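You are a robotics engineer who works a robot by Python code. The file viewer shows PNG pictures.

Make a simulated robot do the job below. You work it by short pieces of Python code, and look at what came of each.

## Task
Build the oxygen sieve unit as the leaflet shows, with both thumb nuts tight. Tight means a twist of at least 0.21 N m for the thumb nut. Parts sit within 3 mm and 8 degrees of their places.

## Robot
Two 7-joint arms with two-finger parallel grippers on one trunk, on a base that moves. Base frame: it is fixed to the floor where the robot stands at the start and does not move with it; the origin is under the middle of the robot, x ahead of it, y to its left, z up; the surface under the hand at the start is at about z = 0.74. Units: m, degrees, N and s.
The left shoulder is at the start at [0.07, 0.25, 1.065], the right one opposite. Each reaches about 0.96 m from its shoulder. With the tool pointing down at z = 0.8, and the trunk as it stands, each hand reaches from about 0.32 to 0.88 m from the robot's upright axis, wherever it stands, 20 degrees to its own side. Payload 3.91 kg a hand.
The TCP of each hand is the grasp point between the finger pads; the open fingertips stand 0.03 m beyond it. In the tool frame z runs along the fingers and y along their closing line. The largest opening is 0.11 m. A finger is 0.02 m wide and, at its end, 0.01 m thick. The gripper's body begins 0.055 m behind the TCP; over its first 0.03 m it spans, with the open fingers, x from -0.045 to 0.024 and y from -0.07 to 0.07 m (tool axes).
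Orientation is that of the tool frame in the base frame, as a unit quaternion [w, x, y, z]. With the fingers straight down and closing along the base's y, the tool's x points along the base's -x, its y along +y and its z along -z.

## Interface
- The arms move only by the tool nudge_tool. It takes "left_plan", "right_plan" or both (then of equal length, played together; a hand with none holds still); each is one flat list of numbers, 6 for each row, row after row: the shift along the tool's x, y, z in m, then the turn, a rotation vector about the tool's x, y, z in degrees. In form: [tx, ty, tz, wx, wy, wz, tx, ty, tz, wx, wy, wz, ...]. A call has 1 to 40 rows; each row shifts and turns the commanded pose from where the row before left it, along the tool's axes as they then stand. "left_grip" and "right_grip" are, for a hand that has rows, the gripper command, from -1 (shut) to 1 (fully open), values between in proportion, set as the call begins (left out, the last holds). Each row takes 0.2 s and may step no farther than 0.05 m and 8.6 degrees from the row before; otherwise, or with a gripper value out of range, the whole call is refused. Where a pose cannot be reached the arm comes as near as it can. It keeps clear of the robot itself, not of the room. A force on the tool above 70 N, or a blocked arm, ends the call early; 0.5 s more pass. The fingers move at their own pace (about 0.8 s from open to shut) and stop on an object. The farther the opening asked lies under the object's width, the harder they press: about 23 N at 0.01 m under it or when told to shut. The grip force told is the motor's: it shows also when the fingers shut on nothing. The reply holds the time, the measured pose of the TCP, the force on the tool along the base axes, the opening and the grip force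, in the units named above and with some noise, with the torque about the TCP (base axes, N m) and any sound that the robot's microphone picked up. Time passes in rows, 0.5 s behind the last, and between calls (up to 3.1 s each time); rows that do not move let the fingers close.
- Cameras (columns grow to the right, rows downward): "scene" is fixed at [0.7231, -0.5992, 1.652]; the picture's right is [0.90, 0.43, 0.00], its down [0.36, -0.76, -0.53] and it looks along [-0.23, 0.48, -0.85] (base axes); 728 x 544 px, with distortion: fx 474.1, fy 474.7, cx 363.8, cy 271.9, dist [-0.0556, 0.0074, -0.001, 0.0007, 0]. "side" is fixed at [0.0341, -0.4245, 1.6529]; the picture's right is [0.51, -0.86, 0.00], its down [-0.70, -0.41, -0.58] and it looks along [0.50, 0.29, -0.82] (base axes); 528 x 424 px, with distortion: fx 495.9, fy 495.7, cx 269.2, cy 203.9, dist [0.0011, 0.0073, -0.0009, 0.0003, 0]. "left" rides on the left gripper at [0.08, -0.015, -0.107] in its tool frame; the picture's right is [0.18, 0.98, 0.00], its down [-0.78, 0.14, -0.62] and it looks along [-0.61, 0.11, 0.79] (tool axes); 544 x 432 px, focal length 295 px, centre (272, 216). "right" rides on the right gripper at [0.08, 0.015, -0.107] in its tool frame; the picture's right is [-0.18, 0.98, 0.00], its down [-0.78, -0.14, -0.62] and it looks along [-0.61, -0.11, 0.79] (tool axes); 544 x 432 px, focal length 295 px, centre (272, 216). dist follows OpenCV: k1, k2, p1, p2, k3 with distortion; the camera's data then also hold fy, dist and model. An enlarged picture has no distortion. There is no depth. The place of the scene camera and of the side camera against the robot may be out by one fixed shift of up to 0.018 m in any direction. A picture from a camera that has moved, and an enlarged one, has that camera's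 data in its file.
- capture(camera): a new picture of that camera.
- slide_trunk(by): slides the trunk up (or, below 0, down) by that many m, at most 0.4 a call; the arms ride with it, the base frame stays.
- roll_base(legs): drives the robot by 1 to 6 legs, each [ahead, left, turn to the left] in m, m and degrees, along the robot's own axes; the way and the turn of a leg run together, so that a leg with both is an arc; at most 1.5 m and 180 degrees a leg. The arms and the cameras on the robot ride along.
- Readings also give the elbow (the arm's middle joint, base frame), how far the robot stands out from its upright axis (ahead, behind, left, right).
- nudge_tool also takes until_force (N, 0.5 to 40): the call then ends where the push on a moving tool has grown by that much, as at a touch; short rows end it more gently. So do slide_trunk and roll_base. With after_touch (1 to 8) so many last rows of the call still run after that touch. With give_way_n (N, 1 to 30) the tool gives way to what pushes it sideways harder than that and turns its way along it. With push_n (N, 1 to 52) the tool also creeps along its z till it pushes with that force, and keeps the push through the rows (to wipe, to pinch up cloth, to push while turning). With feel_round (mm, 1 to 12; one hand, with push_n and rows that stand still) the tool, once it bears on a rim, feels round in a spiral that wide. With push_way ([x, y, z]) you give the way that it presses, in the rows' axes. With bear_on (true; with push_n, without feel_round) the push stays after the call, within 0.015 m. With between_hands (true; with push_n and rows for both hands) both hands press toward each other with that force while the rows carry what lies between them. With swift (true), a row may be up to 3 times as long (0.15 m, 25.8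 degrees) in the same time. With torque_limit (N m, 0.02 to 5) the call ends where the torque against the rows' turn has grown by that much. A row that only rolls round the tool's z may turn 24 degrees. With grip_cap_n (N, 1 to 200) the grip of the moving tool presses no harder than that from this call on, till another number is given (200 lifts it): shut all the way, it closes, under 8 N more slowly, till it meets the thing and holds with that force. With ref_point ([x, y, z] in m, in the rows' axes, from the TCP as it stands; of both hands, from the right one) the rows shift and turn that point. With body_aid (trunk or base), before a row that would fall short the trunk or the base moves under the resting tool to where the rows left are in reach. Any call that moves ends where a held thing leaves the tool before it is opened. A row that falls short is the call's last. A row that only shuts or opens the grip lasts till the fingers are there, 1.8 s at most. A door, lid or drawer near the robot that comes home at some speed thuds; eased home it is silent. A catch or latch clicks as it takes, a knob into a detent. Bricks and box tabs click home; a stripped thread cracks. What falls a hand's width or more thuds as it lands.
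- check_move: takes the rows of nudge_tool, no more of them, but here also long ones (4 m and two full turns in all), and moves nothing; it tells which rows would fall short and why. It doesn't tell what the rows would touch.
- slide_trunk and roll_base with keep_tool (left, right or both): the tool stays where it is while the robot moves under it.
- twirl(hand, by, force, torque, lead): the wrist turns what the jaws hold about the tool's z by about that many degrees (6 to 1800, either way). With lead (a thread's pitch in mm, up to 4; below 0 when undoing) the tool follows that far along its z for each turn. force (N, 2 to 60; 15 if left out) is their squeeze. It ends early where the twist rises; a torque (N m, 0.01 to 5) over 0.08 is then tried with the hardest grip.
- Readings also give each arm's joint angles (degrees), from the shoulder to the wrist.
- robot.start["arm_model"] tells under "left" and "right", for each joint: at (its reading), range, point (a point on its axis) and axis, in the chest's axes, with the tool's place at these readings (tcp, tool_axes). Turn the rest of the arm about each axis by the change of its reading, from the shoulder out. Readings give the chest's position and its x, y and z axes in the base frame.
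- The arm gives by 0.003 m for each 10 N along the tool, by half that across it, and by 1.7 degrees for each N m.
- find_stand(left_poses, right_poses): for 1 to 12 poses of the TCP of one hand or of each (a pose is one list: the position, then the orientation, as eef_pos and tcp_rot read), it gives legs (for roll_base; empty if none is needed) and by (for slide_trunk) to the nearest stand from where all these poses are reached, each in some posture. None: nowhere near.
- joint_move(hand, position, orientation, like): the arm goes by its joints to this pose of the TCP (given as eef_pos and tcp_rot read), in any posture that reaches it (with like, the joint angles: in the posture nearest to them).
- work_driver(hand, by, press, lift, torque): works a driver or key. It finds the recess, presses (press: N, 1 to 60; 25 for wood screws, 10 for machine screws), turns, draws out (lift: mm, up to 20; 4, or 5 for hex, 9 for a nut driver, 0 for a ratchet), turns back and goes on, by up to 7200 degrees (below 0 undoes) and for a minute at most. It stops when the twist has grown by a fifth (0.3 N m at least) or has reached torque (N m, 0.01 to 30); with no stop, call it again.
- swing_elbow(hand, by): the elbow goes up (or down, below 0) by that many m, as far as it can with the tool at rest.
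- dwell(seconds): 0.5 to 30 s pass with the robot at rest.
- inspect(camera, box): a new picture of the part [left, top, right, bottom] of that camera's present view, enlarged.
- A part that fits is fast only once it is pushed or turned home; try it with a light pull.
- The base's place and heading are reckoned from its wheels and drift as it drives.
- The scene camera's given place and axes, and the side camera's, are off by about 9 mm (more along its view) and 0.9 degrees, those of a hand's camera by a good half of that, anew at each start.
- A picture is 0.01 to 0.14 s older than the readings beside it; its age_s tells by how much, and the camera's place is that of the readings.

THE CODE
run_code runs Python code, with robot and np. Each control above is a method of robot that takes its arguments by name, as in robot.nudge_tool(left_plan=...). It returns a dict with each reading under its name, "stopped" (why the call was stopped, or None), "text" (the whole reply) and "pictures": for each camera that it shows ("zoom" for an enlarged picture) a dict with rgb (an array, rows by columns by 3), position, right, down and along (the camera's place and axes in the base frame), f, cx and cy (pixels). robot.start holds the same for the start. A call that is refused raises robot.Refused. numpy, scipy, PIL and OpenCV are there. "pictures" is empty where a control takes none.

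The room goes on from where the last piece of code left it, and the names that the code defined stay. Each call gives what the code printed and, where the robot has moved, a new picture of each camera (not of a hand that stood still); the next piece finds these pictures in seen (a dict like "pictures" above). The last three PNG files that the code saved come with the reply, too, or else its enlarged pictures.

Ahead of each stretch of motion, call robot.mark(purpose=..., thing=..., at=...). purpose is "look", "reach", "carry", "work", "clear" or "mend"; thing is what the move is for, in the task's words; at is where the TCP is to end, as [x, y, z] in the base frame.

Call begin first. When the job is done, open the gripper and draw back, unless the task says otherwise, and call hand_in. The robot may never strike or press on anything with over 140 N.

Request:
begin()

```text
The code runs in /workdir/runs/start0.
time: 0.0
left_eef_pos: [0.5487, 0.0613, 1.0833]
left_tcp_rot: [-0.001, 0.0, 1.0, 0.001]
left_contact_force: [0.8, 0.2, 0.4]
left_ft_torque: [0.01, -0.01, 0.05]
left_width: 0.1102
left_finger_force: 0.0
left_joint angles: [101.1, 23.4, -72.8, 94.8, -77.5, 110.3, -104.8]
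left_elbow: [0.4376, 0.3916, 1.1432]
right_eef_pos: [0.4695, -0.3372, 1.0122]
right_tcp_rot: [-0.001, 0.0, 1.0, 0.001]
right_contact_force: [-0.3, 0.7, 0.2]
right_ft_torque: [-0.02, -0.01, -0.02]
right_width: 0.1101
right_finger_force: 0.1
right_joint angles: [80.3, 63.6, -54.8, 118.7, -80.7, 115.2, -124.2]
right_elbow: [0.2648, -0.5984, 1.0443]
trunk travel left (down, up): [-0.5, 0.44]
robot x, y, heading: [0.0034, -0.0006, 0.1]
stands out: [0.596, 0.29, 0.467, 0.685]
chest position: [0.0044, -0.0022, 1.0647]
chest axes: [[1.0, 0.0, -0.0038], [0.0, 1.0, 0.0011], [0.0038, -0.0011, 1.0]]
at 0 s; pictures: scene, right, left, side
```

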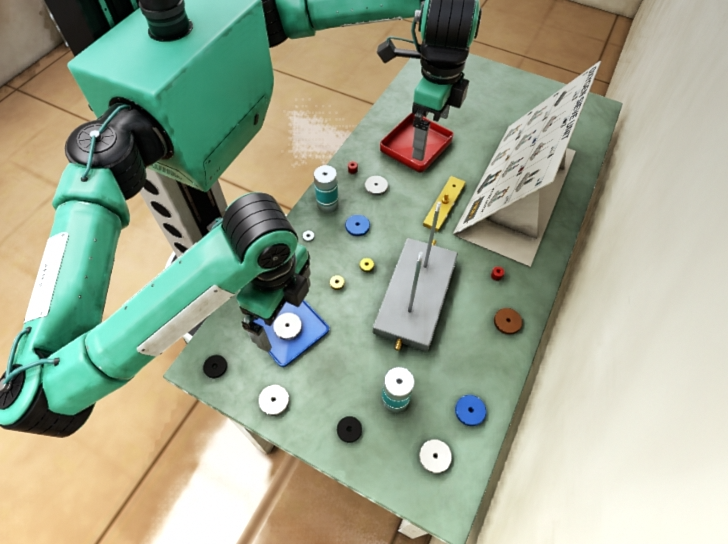

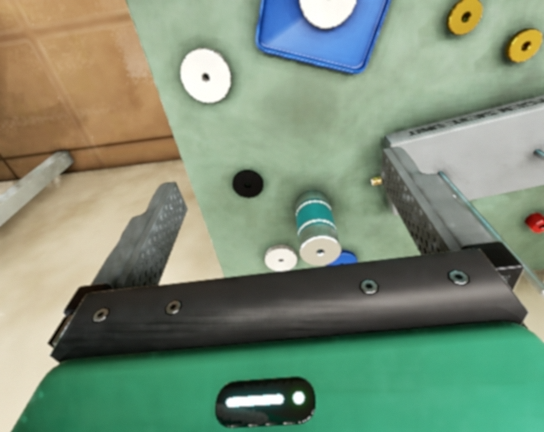

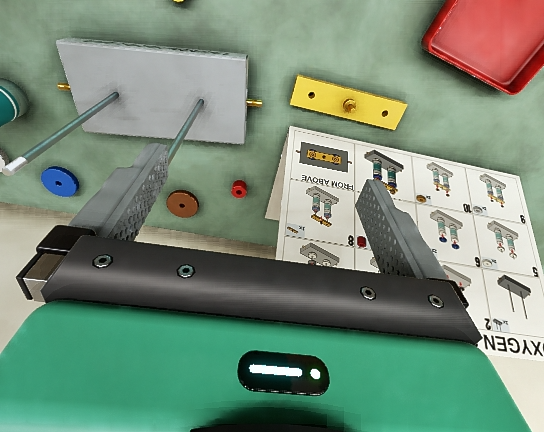

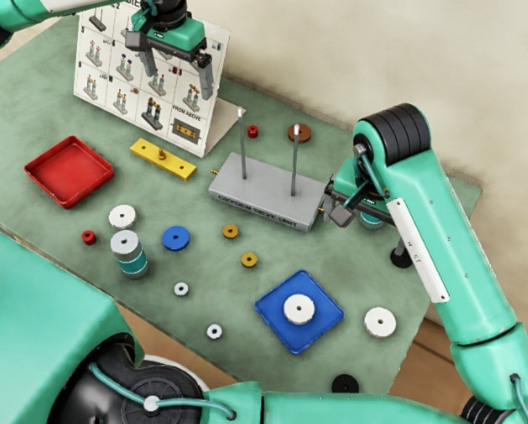

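```python
from PIL import Image
import cv2
def save(p,name,scale=1,rot=0):
    im=Image.fromarray(np.asarray(p['rgb']).astype(np.uint8))
    if scale!=1: im=im.resize((int(im.width*scale),int(im.height*scale)),Image.LANCZOS)
    if rot: im=im.rotate(rot,expand=True)
    im.save(name)
print(robot.start.keys())
for k,v in robot.start['pictures'].items(): print(k,{a:b for a,b in v.items() if a!='rgb'})
r=robot.inspect(camera='side',box=[60,0,240,160]); save(r['pictures']['zoom'],'a.png'); print(r['text'])
r=robot.inspect(camera='scene',box=[445,55,625,245]); save(r['pictures']['zoom'],'b.png')
r=robot.inspect(camera='left',box=[270,115,544,365]); save(r['pictures']['zoom'],'c.png',rot=180)
print(r['pictures']['zoom']['rgb'].shape)
```

```text
dict_keys(['stopped', 'text', 'time', 'left_eef_pos', 'left_tcp_rot', 'left_contact_force', 'left_ft_torque', 'left_width', 'left_finger_force', 'left_joint angles', 'left_elbow', 'right_eef_pos', 'right_tcp_rot', 'right_contact_force', 'right_ft_torque', 'right_width', 'right_finger_force', 'right_joint angles', 'right_elbow', 'trunk travel left (down, up)', 'robot x, y, heading', 'stands out', 'chest position', 'chest axes', 'pictures', 'arm_model'])
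scene {'position': array([ 0.7231, -0.5992,  1.652 ]), 'right': array([0.9033, 0.429 , 0.    ]), 'down': array([ 0.3631, -0.7646, -0.5324]), 'along': array([-0.2284,  0.481 , -0.8465]), 'f': 474.1, 'cx': 363.8, 'cy': 271.9, 'fy': 474.7, 'dist': array([-0.0556,  0.0074, -0.001 ,  0.0007,  0.    ]), 'model': 'radial', 'age_s': 0.059}
right {'position': array([ 0.3888, -0.3232,  1.1204]), 'right': array([0.1796, 0.9838, 0.0018]), 'down': array([ 0.7765, -0.1429,  0.6137]), 'along': array([ 0.604 , -0.1088, -0.7895]), 'f': 295.0, 'cx': 272.0, 'cy': 216.0, 'age_s': 0.016}
left {'position': array([0.4686, 0.0466, 1.1899]), 'right': array([-1.779e-01,  9.841e-01,  4.000e-04]), 'down': array([0.7763, 0.14  , 0.6146]), 'along': array([ 0.6048,  0.1097, -0.7888]), 'f': 295.0, 'cx': 272.0, 'cy': 216.0, 'age_s': 0.023}
side {'position': array([ 0.0341, -0.4245,  1.6529]), 'right': array([ 0.5072, -0.8618,  0.    ]), 'down': array([-0.7026, -0.4135, -0.5791]), 'along': array([ 0.4991,  0.2937, -0.8153]), 'f': 495.9, 'cx': 269.2, 'cy': 203.9, 'fy': 495.7, 'dist': array([ 0.0011,  0.0073, -0.0009,  0.0003,  0.    ]), 'model': 'radial', 'age_s': 0.074}
2.66 times; it has an f, cx and cy of its own
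(432, 544, 3)
at 0 s; pictures: a.png, b.png, c.png
```

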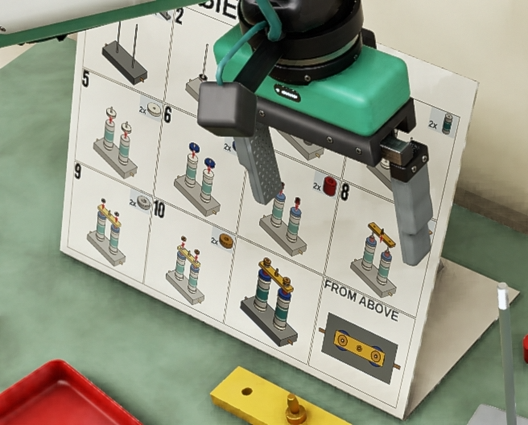

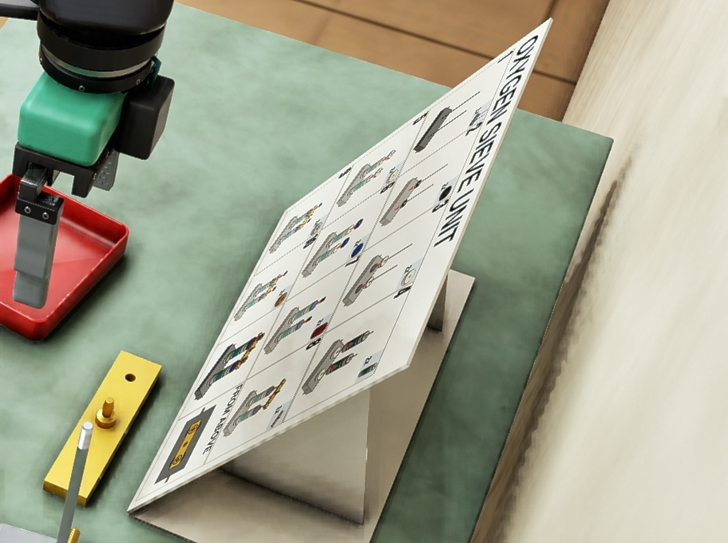

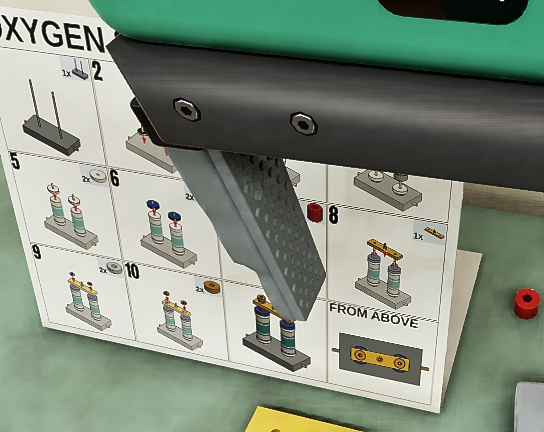

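```python
def ray(p,u,v):
    x=(u-p['cx'])/p['f']; y=(v-p['cy'])/p.get('fy',p['f'])
    if 'dist' in p and p['dist'] is not None:
        K=np.array([[p['f'],0,p['cx']],[0,p.get('fy',p['f']),p['cy']],[0,0,1]])
        x,y=cv2.undistortPoints(np.array([[[u,v]]],float),K,np.array(p['dist']))[0,0]
    d=np.array(p['right'])*x+np.array(p['down'])*y+np.array(p['along'])
    return np.array(p['position'],float),d/np.linalg.norm(d)
def onz(p,u,v,z):
    o,d=ray(p,u,v); return o+d*(z-o[2])/d[2]
def proj(p,X):
    X=np.atleast_2d(np.array(X,float))-p['position']
    c=np.stack([X@p['right'],X@p['down'],X@p['along']],-1)
    x=c[:,0]/c[:,2]; y=c[:,1]/c[:,2]
    if 'dist' in p and p['dist'] is not None:
        k1,k2,p1,p2,k3=p['dist']; r2=x*x+y*y; k=1+k1*r2+k2*r2*r2+k3*r2**3
        x,y=x*k+2*p1*x*y+p2*(r2+2*x*x), y*k+p1*(r2+2*y*y)+2*p2*x*y
    return np.stack([x*p['f']+p['cx'],y*p.get('fy',p['f'])+p['cy']],-1)
def tri(*obs):
    A=np.zeros((3,3));b=np.zeros(3);rs=[]
    for p,u,v in obs:
        o,d=ray(p,u,v);M=np.eye(3)-np.outer(d,d);A+=M;b+=M@o;rs.append((o,M))
    X=np.linalg.solve(A,b)
    return X,[round(float(np.linalg.norm(M@(X-o))),4) for o,M in rs]
def zoom(cam,box):
    return robot.inspect(camera=cam,box=[int(b) for b in box])['pictures']['zoom']
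S0=robot.start['pictures']
np.set_printoptions(precision=4,suppress=True,linewidth=150)
z=zoom('scene',[445,55,625,245]); print({a:b for a,b in z.items() if a!='rgb'})
# leaflet corners
BL=(284,212);BR=(129,511);TL=(549,18);TR=(407,366)
rays=[ray(z,*c)[1] for c in (TL,TR,BR,BL)]
W,H=1600,1200
def flat(zs):
    out=np.zeros((H,W,3),np.float32);wt=np.zeros((H,W,1),np.float32)
    for q in zs:
        pts=proj(q,[z['position']+d for d in rays]).astype(np.float32)
        Hm=cv2.getPerspectiveTransform(pts,np.float32([[0,0],[W,0],[W,H],[0,H]]))
        im=cv2.warpPerspective(q['rgb'].astype(np.float32),Hm,(W,H),flags=cv2.INTER_CUBIC)
        m=np.zeros(q['rgb'].shape[:2],np.float32);m[3:-3,3:-3]=1
        m=cv2.warpPerspective(m,Hm,(W,H))[...,None]
        out+=im*m;wt+=m
    return np.clip(out/np.maximum(wt,1e-6),0,255).astype(np.uint8)
zs=[]
for (cx,cy) in [(560,105),(525,135),(560,150),(500,170),(530,180),(495,205)]:
    for k in range(2):
        zs.append(zoom('scene',[cx-60+k,cy-45+k,cx+60+k,cy+45+k]))
F=flat(zs)
Image.fromarray(F).save('a.png')
Image.fromarray(F[100:520]).save('b.png')
```

```text
{'position': array([ 0.7231, -0.5992,  1.652 ]), 'right': array([0.9033, 0.429 , 0.    ]), 'down': array([ 0.3631, -0.7646, -0.5324]), 'along': array([-0.2284,  0.481 , -0.8465]), 'f': 1318.1, 'cx': -121.6, 'cy': 617.5, 'age_s': 0.059}
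at 0 s; pictures: a.png, b.png
```

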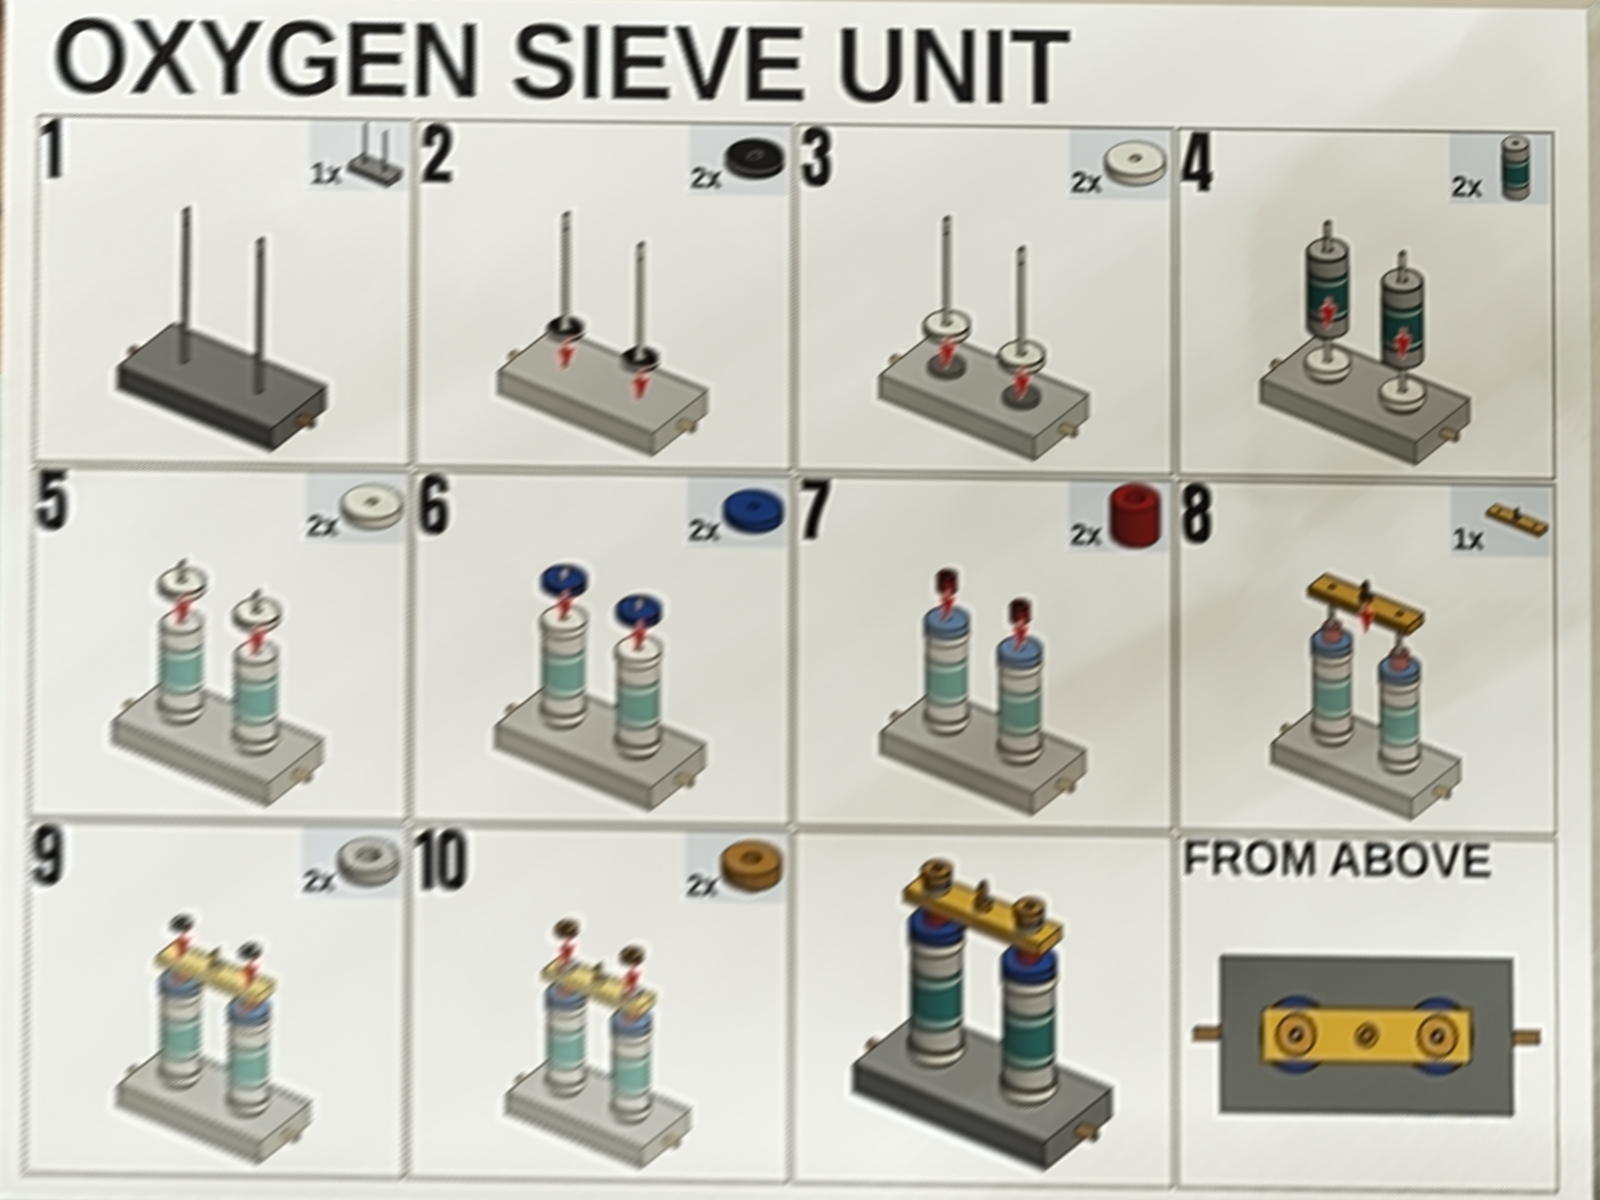

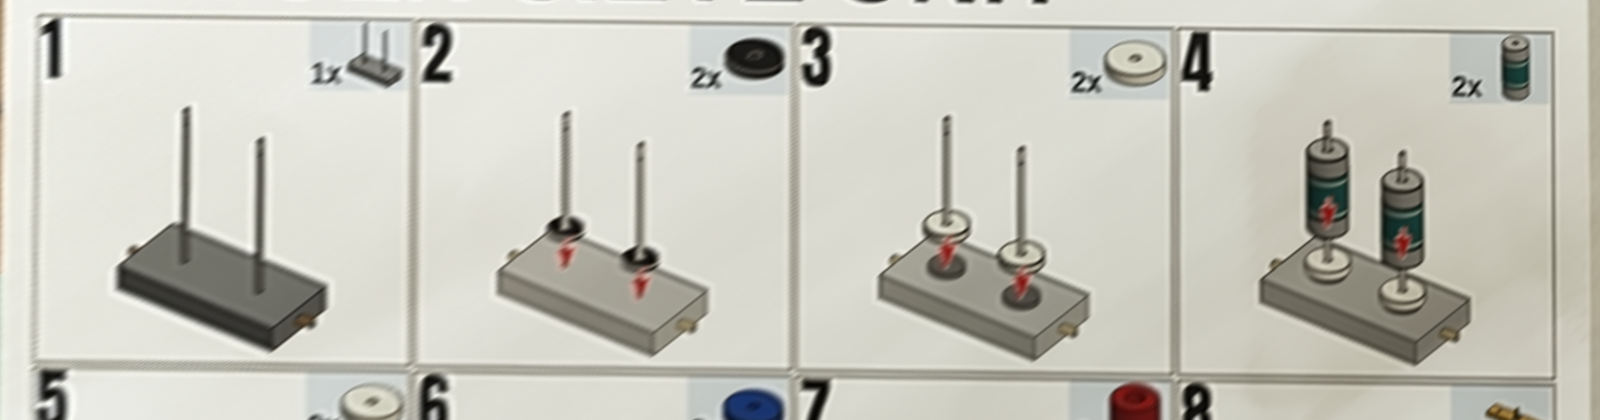

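```python
Z={}
Z['s1']=zoom('scene',[290,140,480,300]); save(Z['s1'],'a.png',1.5)
Z['s2']=zoom('scene',[330,300,540,480]); save(Z['s2'],'b.png',1.5)
Z['s3']=zoom('scene',[185,255,385,425]); save(Z['s3'],'c.png',1.5)
```

```text
at 0 s; pictures: a.png, b.png, c.png
```

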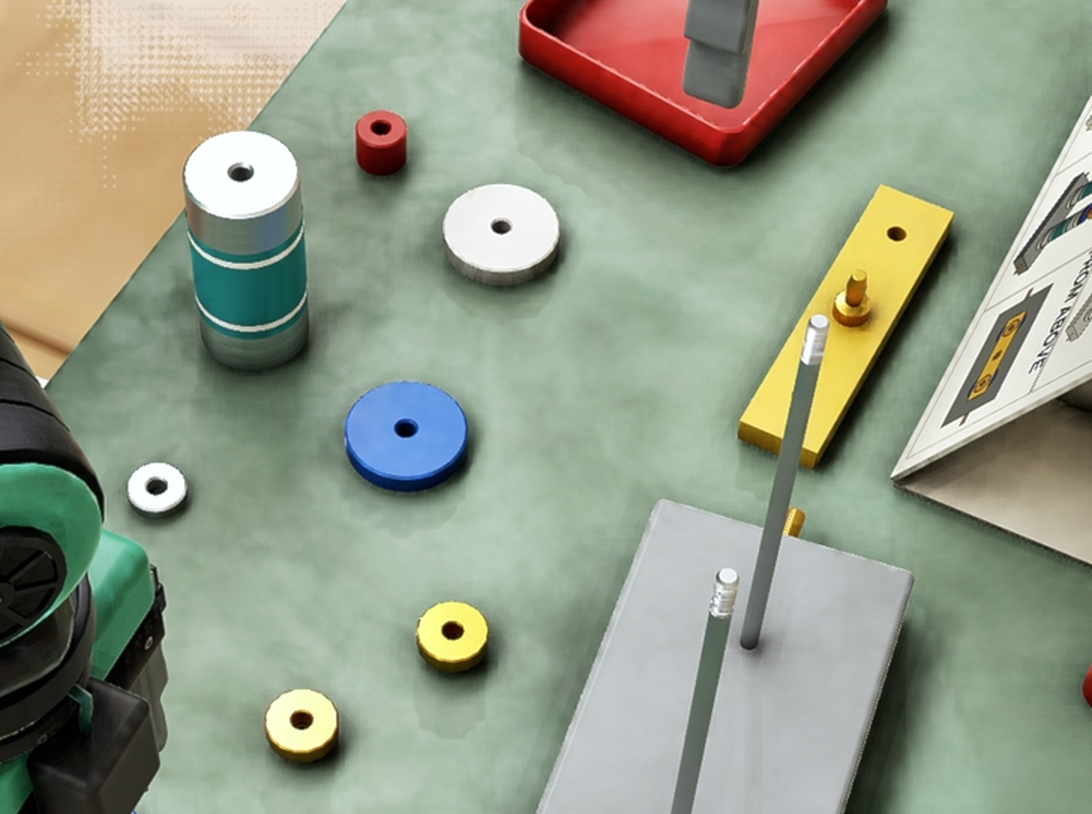

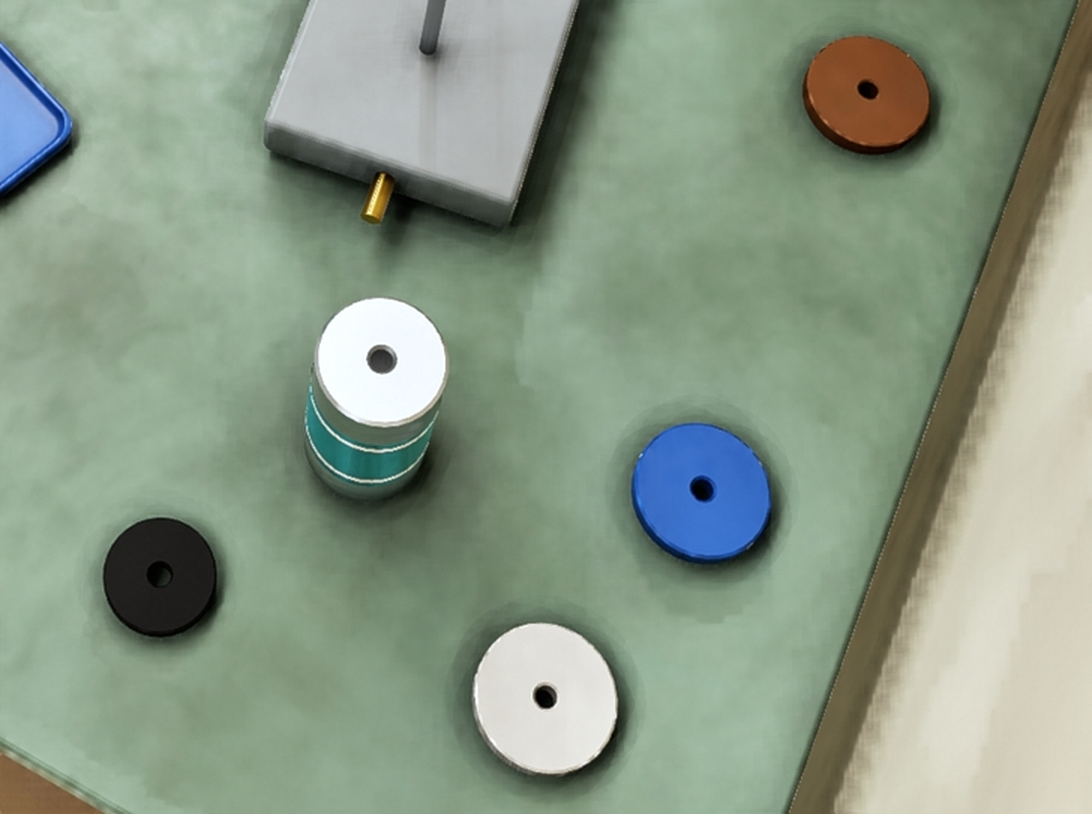

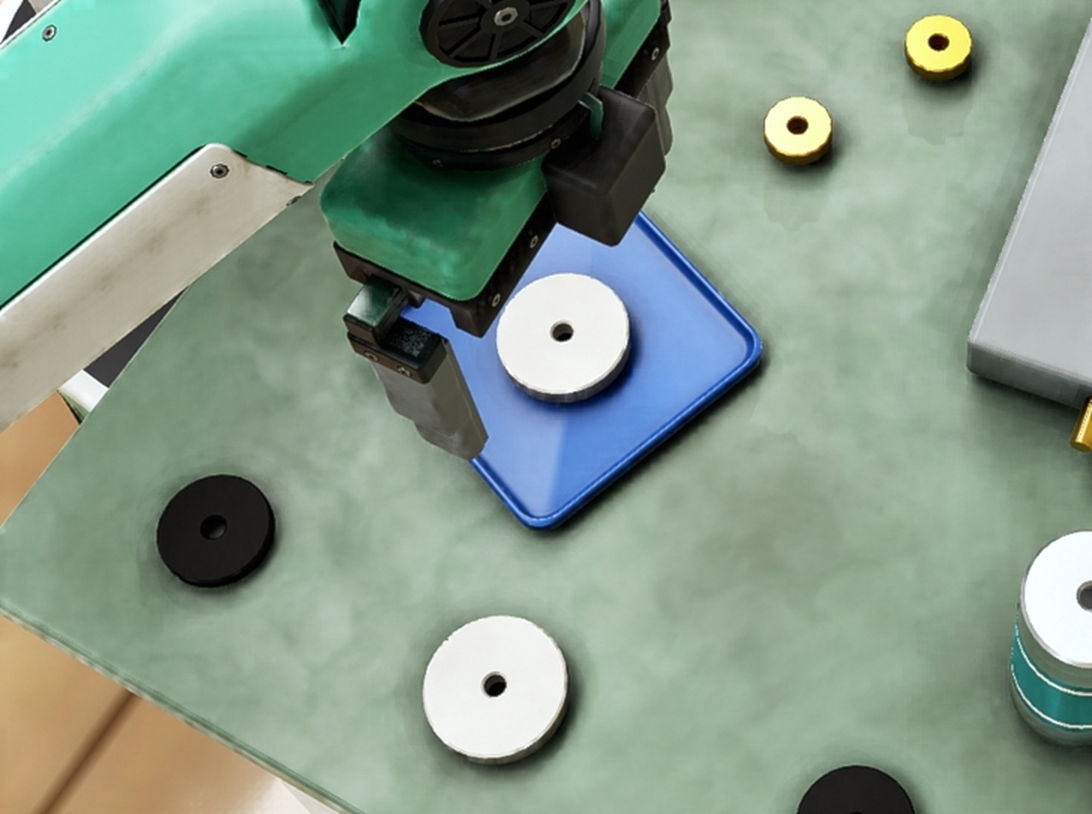

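```python
Z['d1']=zoom('side',[70,180,270,345]); save(Z['d1'],'a.png',2)
Z['d2']=zoom('side',[180,95,350,240]); save(Z['d2'],'b.png',2)
Z['d3']=zoom('side',[230,230,430,400]); save(Z['d3'],'c.png',2)
```

```text
at 0 s; pictures: a.png, b.png, c.png
```

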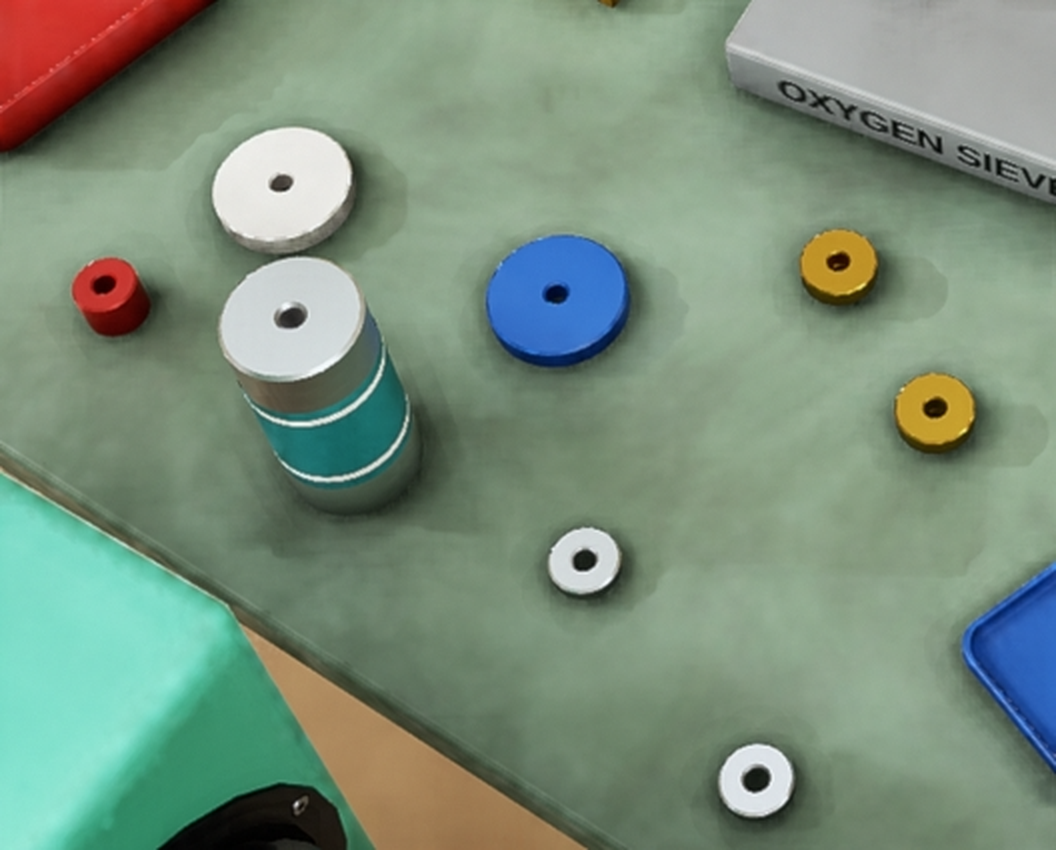

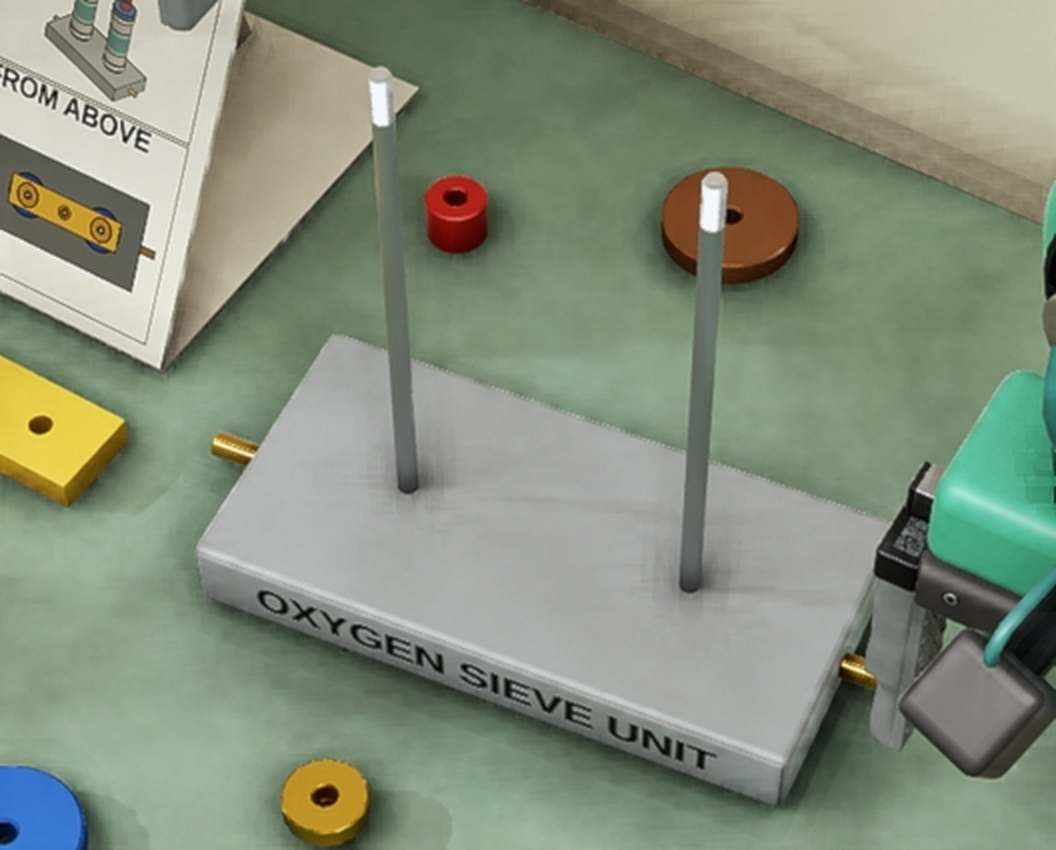

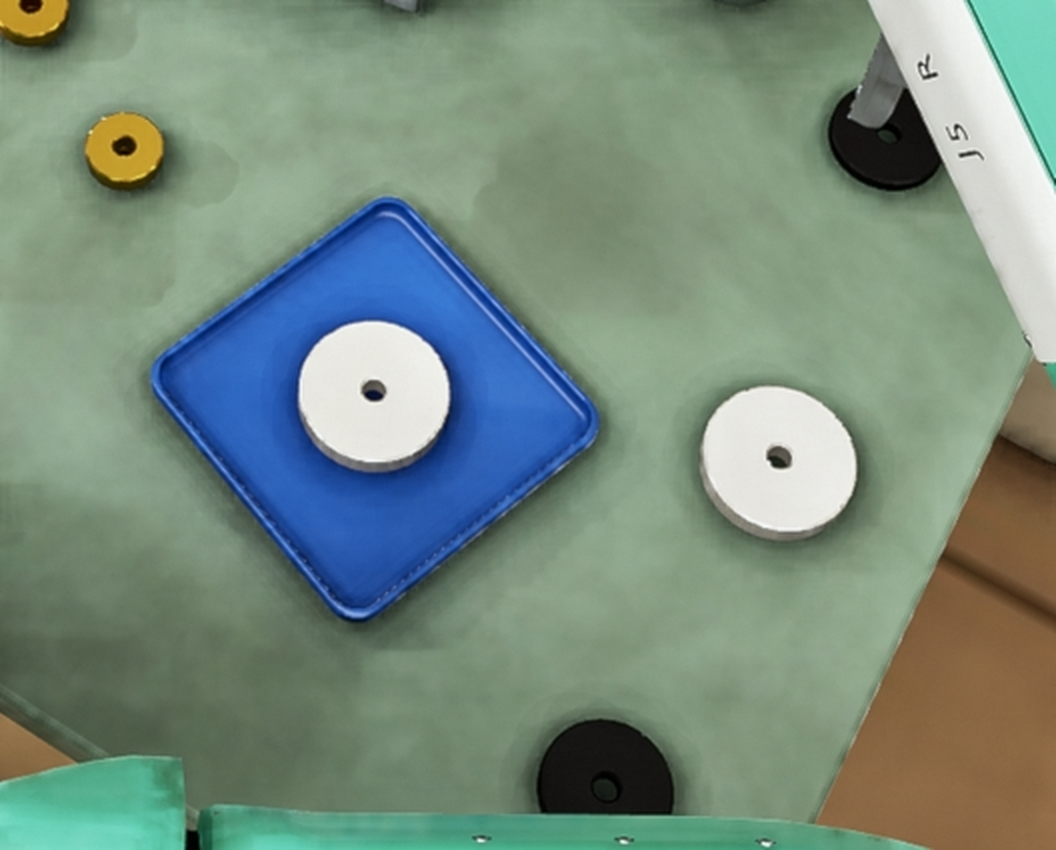

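```python
def o(n,u,v):
    s=1.5 if n[0]=='s' else 2
    return (Z[n],(u+.5)/s-.5,(v+.5)/s-.5)
ob={
'canL':[o('s1',240,172),o('d1',290,315)],
'redL':[o('s1',381,128),o('d1',103,285)],
'whL':[o('s1',500,226),o('d1',281,182)],
'blL':[o('s1',405,428),o('d1',555,293)],
'wa1':[o('s1',156,486),o('d1',584,560)],
'nut1':[o('s1',452,630),o('d1',838,261)],
'nut2':[o('s1',301,719),o('d1',934,407)],
'rodLtop':[o('s1',818,321),o('d2',379,75)],
'rodRtop':[o('s1',727,576),o('d2',714,180)],
'rodLfoot':[o('s1',749,644),o('d2',408,487)],
'rodRfoot':[o('s2',428,48),o('d2',690,586)],
'brown':[o('s2',868,89),o('d2',732,215)],
'whT':[o('s3',562,332),o('d3',373,390)],
'whN':[o('s3',494,685),o('d3',779,457)],
'bkN':[o('s3',213,527),o('d3',605,787)],
'bkF':[o('s2',160,574),o('d3',888,132)],
}
P0={}
for k,v in ob.items():
    X,e=tri(*v);P0[k]=X;print(k,X,e)
for k,v,zz in [('canR',o('s2',381,359),P0['canL'][2]),('blR',o('s2',702,488),P0['blL'][2]),('whF',o('s2',545,696),P0['whN'][2]),('wa2',o('d1',756,778),P0['wa1'][2]),('redF',o('d2',455,197),P0['redL'][2]),('brH1',o('s1',897,233),P0['whL'][2]),('brH2',o('d2',41,424),P0['whL'][2])]:
    P0[k]=onz(*v,zz);print(k,P0[k])
print(robot.start['arm_model'])
```

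```text
canL [0.3119 0.0571 0.8522] [0.0009, 0.0009]
redL [0.3159 0.1883 0.7614] [0.0019, 0.0019]
whL [0.3954 0.1628 0.7526] [0.0004, 0.0004]
blL [0.4088 0.027  0.7546] [0.0003, 0.0003]
wa1 [ 0.3183 -0.0532  0.7528] [0.0007, 0.0007]
nut1 [ 0.4785 -0.0677  0.7588] [0.0014, 0.0014]
nut2 [ 0.4395 -0.1386  0.7606] [0.0013, 0.0013]
rodLtop [ 0.6038 -0.0256  0.9885] [0.0028, 0.0028]
rodRtop [ 0.6159 -0.1433  0.99  ] [0.0036, 0.0036]
rodLfoot [ 0.6029 -0.0272  0.7756] [0.0028, 0.0028]
rodRfoot [ 0.6145 -0.1446  0.7785] [0.0031, 0.0031]
brown [ 0.8094 -0.0596  0.7534] [0.0052, 0.0052]
whT [ 0.396  -0.2785  0.7637] [0.0015, 0.0015]
whN [ 0.4503 -0.4242  0.7624] [0.0024, 0.0024]
bkN [ 0.3084 -0.4182  0.76  ] [0.0009, 0.0009]
bkF [ 0.6055 -0.4087  0.7574] [0.0039, 0.0039]
canR [ 0.659  -0.3211  0.8522]
blR [ 0.7973 -0.2807  0.7546]
whF [ 0.7663 -0.3902  0.7624]
wa2 [ 0.2794 -0.1601  0.7528]
redF [0.7557 0.0482 0.7614]
brH1 [0.5766 0.2442 0.7526]
brH2 [0.572  0.1303 0.7526]
{'left': {'at': [101.06, 23.43, -72.81, 94.8, -77.49, 110.25, -104.85], 'range': [[-66.0, 170.0], [-23.0, 147.0], [-147.0, 147.0], [2.0, 144.0], [-164.0, 164.0], [-115.0, 115.0], [-172.0, 172.0]], 'point': [[0.066, 0.1755, 0.0004], [0.066, 0.2511, 0.0003], [0.1739, 0.2989, 0.0218], [0.4322, 0.3927, 0.0792], [0.4789, 0.2919, 0.1247], [0.5388, 0.0638, 0.2124], [0.5392, 0.0637, 0.1574]], 'axis': [[0.0, -1.0, 0.0011], [-0.1955, 0.001, 0.9807], [-0.8999, -0.3978, -0.179], [0.302, -0.2721, -0.9137], [-0.2383, 0.9064, -0.3487], [0.9665, 0.2564, 0.0061], [-0.0065, 0.001, 1.0]], 'slides': [False, False, False, False, False, False, False], 'tcp': [0.5401, 0.0636, 0.0224], 'tool_axes': [[-1.0, -0.0002, -0.0065], [-0.0002, 1.0, -0.001], [0.0065, -0.001, -1.0]]}, 'right': {'at': [80.35, 63.56, -54.81, 118.66, -80.73, 115.17,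 -124.18], 'range': [[-66.0, 170.0], [-23.0, 147.0], [-147.0, 147.0], [2.0, 144.0], [-164.0, 164.0], [-115.0, 115.0], [-172.0, 172.0]], 'point': [[0.066, -0.1733, 0.0008], [0.066, -0.2489, 0.0008], [0.1187, -0.3563, -0.0078], [0.258, -0.5998, -0.019], [0.3334, -0.5233, 0.0347], [0.4606, -0.3348, 0.1423], [0.461, -0.3349, 0.0873]], 'axis': [[0.0, -1.0, 0.0011], [-0.164, -0.001, -0.9865], [0.4393, -0.8955, -0.0721], [-0.375, -0.2557, 0.8911], [0.5057, 0.7492, 0.4278], [-0.8272, 0.5619, -0.0061], [0.0066, -0.0012, -1.0]], 'slides': [False, False, False, False, False, False, False], 'tcp': [0.4619, -0.335, -0.0477], 'tool_axes': [[-1.0, 0.0, -0.0066], [0.0, 1.0, -0.0012], [0.0066, -0.0012, -1.0]]}}
at 0 s; pictures: none, as the robot has not moved
```

```python
Z['l1']=zoom('left',[0,20,272,236]); save(Z['l1'],'a.png',2)
Z['r1']=zoom('right',[160,0,400,280]); save(Z['r1'],'b.png',2)
Z['r2']=zoom('right',[340,0,544,280]); save(Z['r2'],'c.png',2)
```

```text
at 0 s; pictures: a.png, b.png, c.png
```

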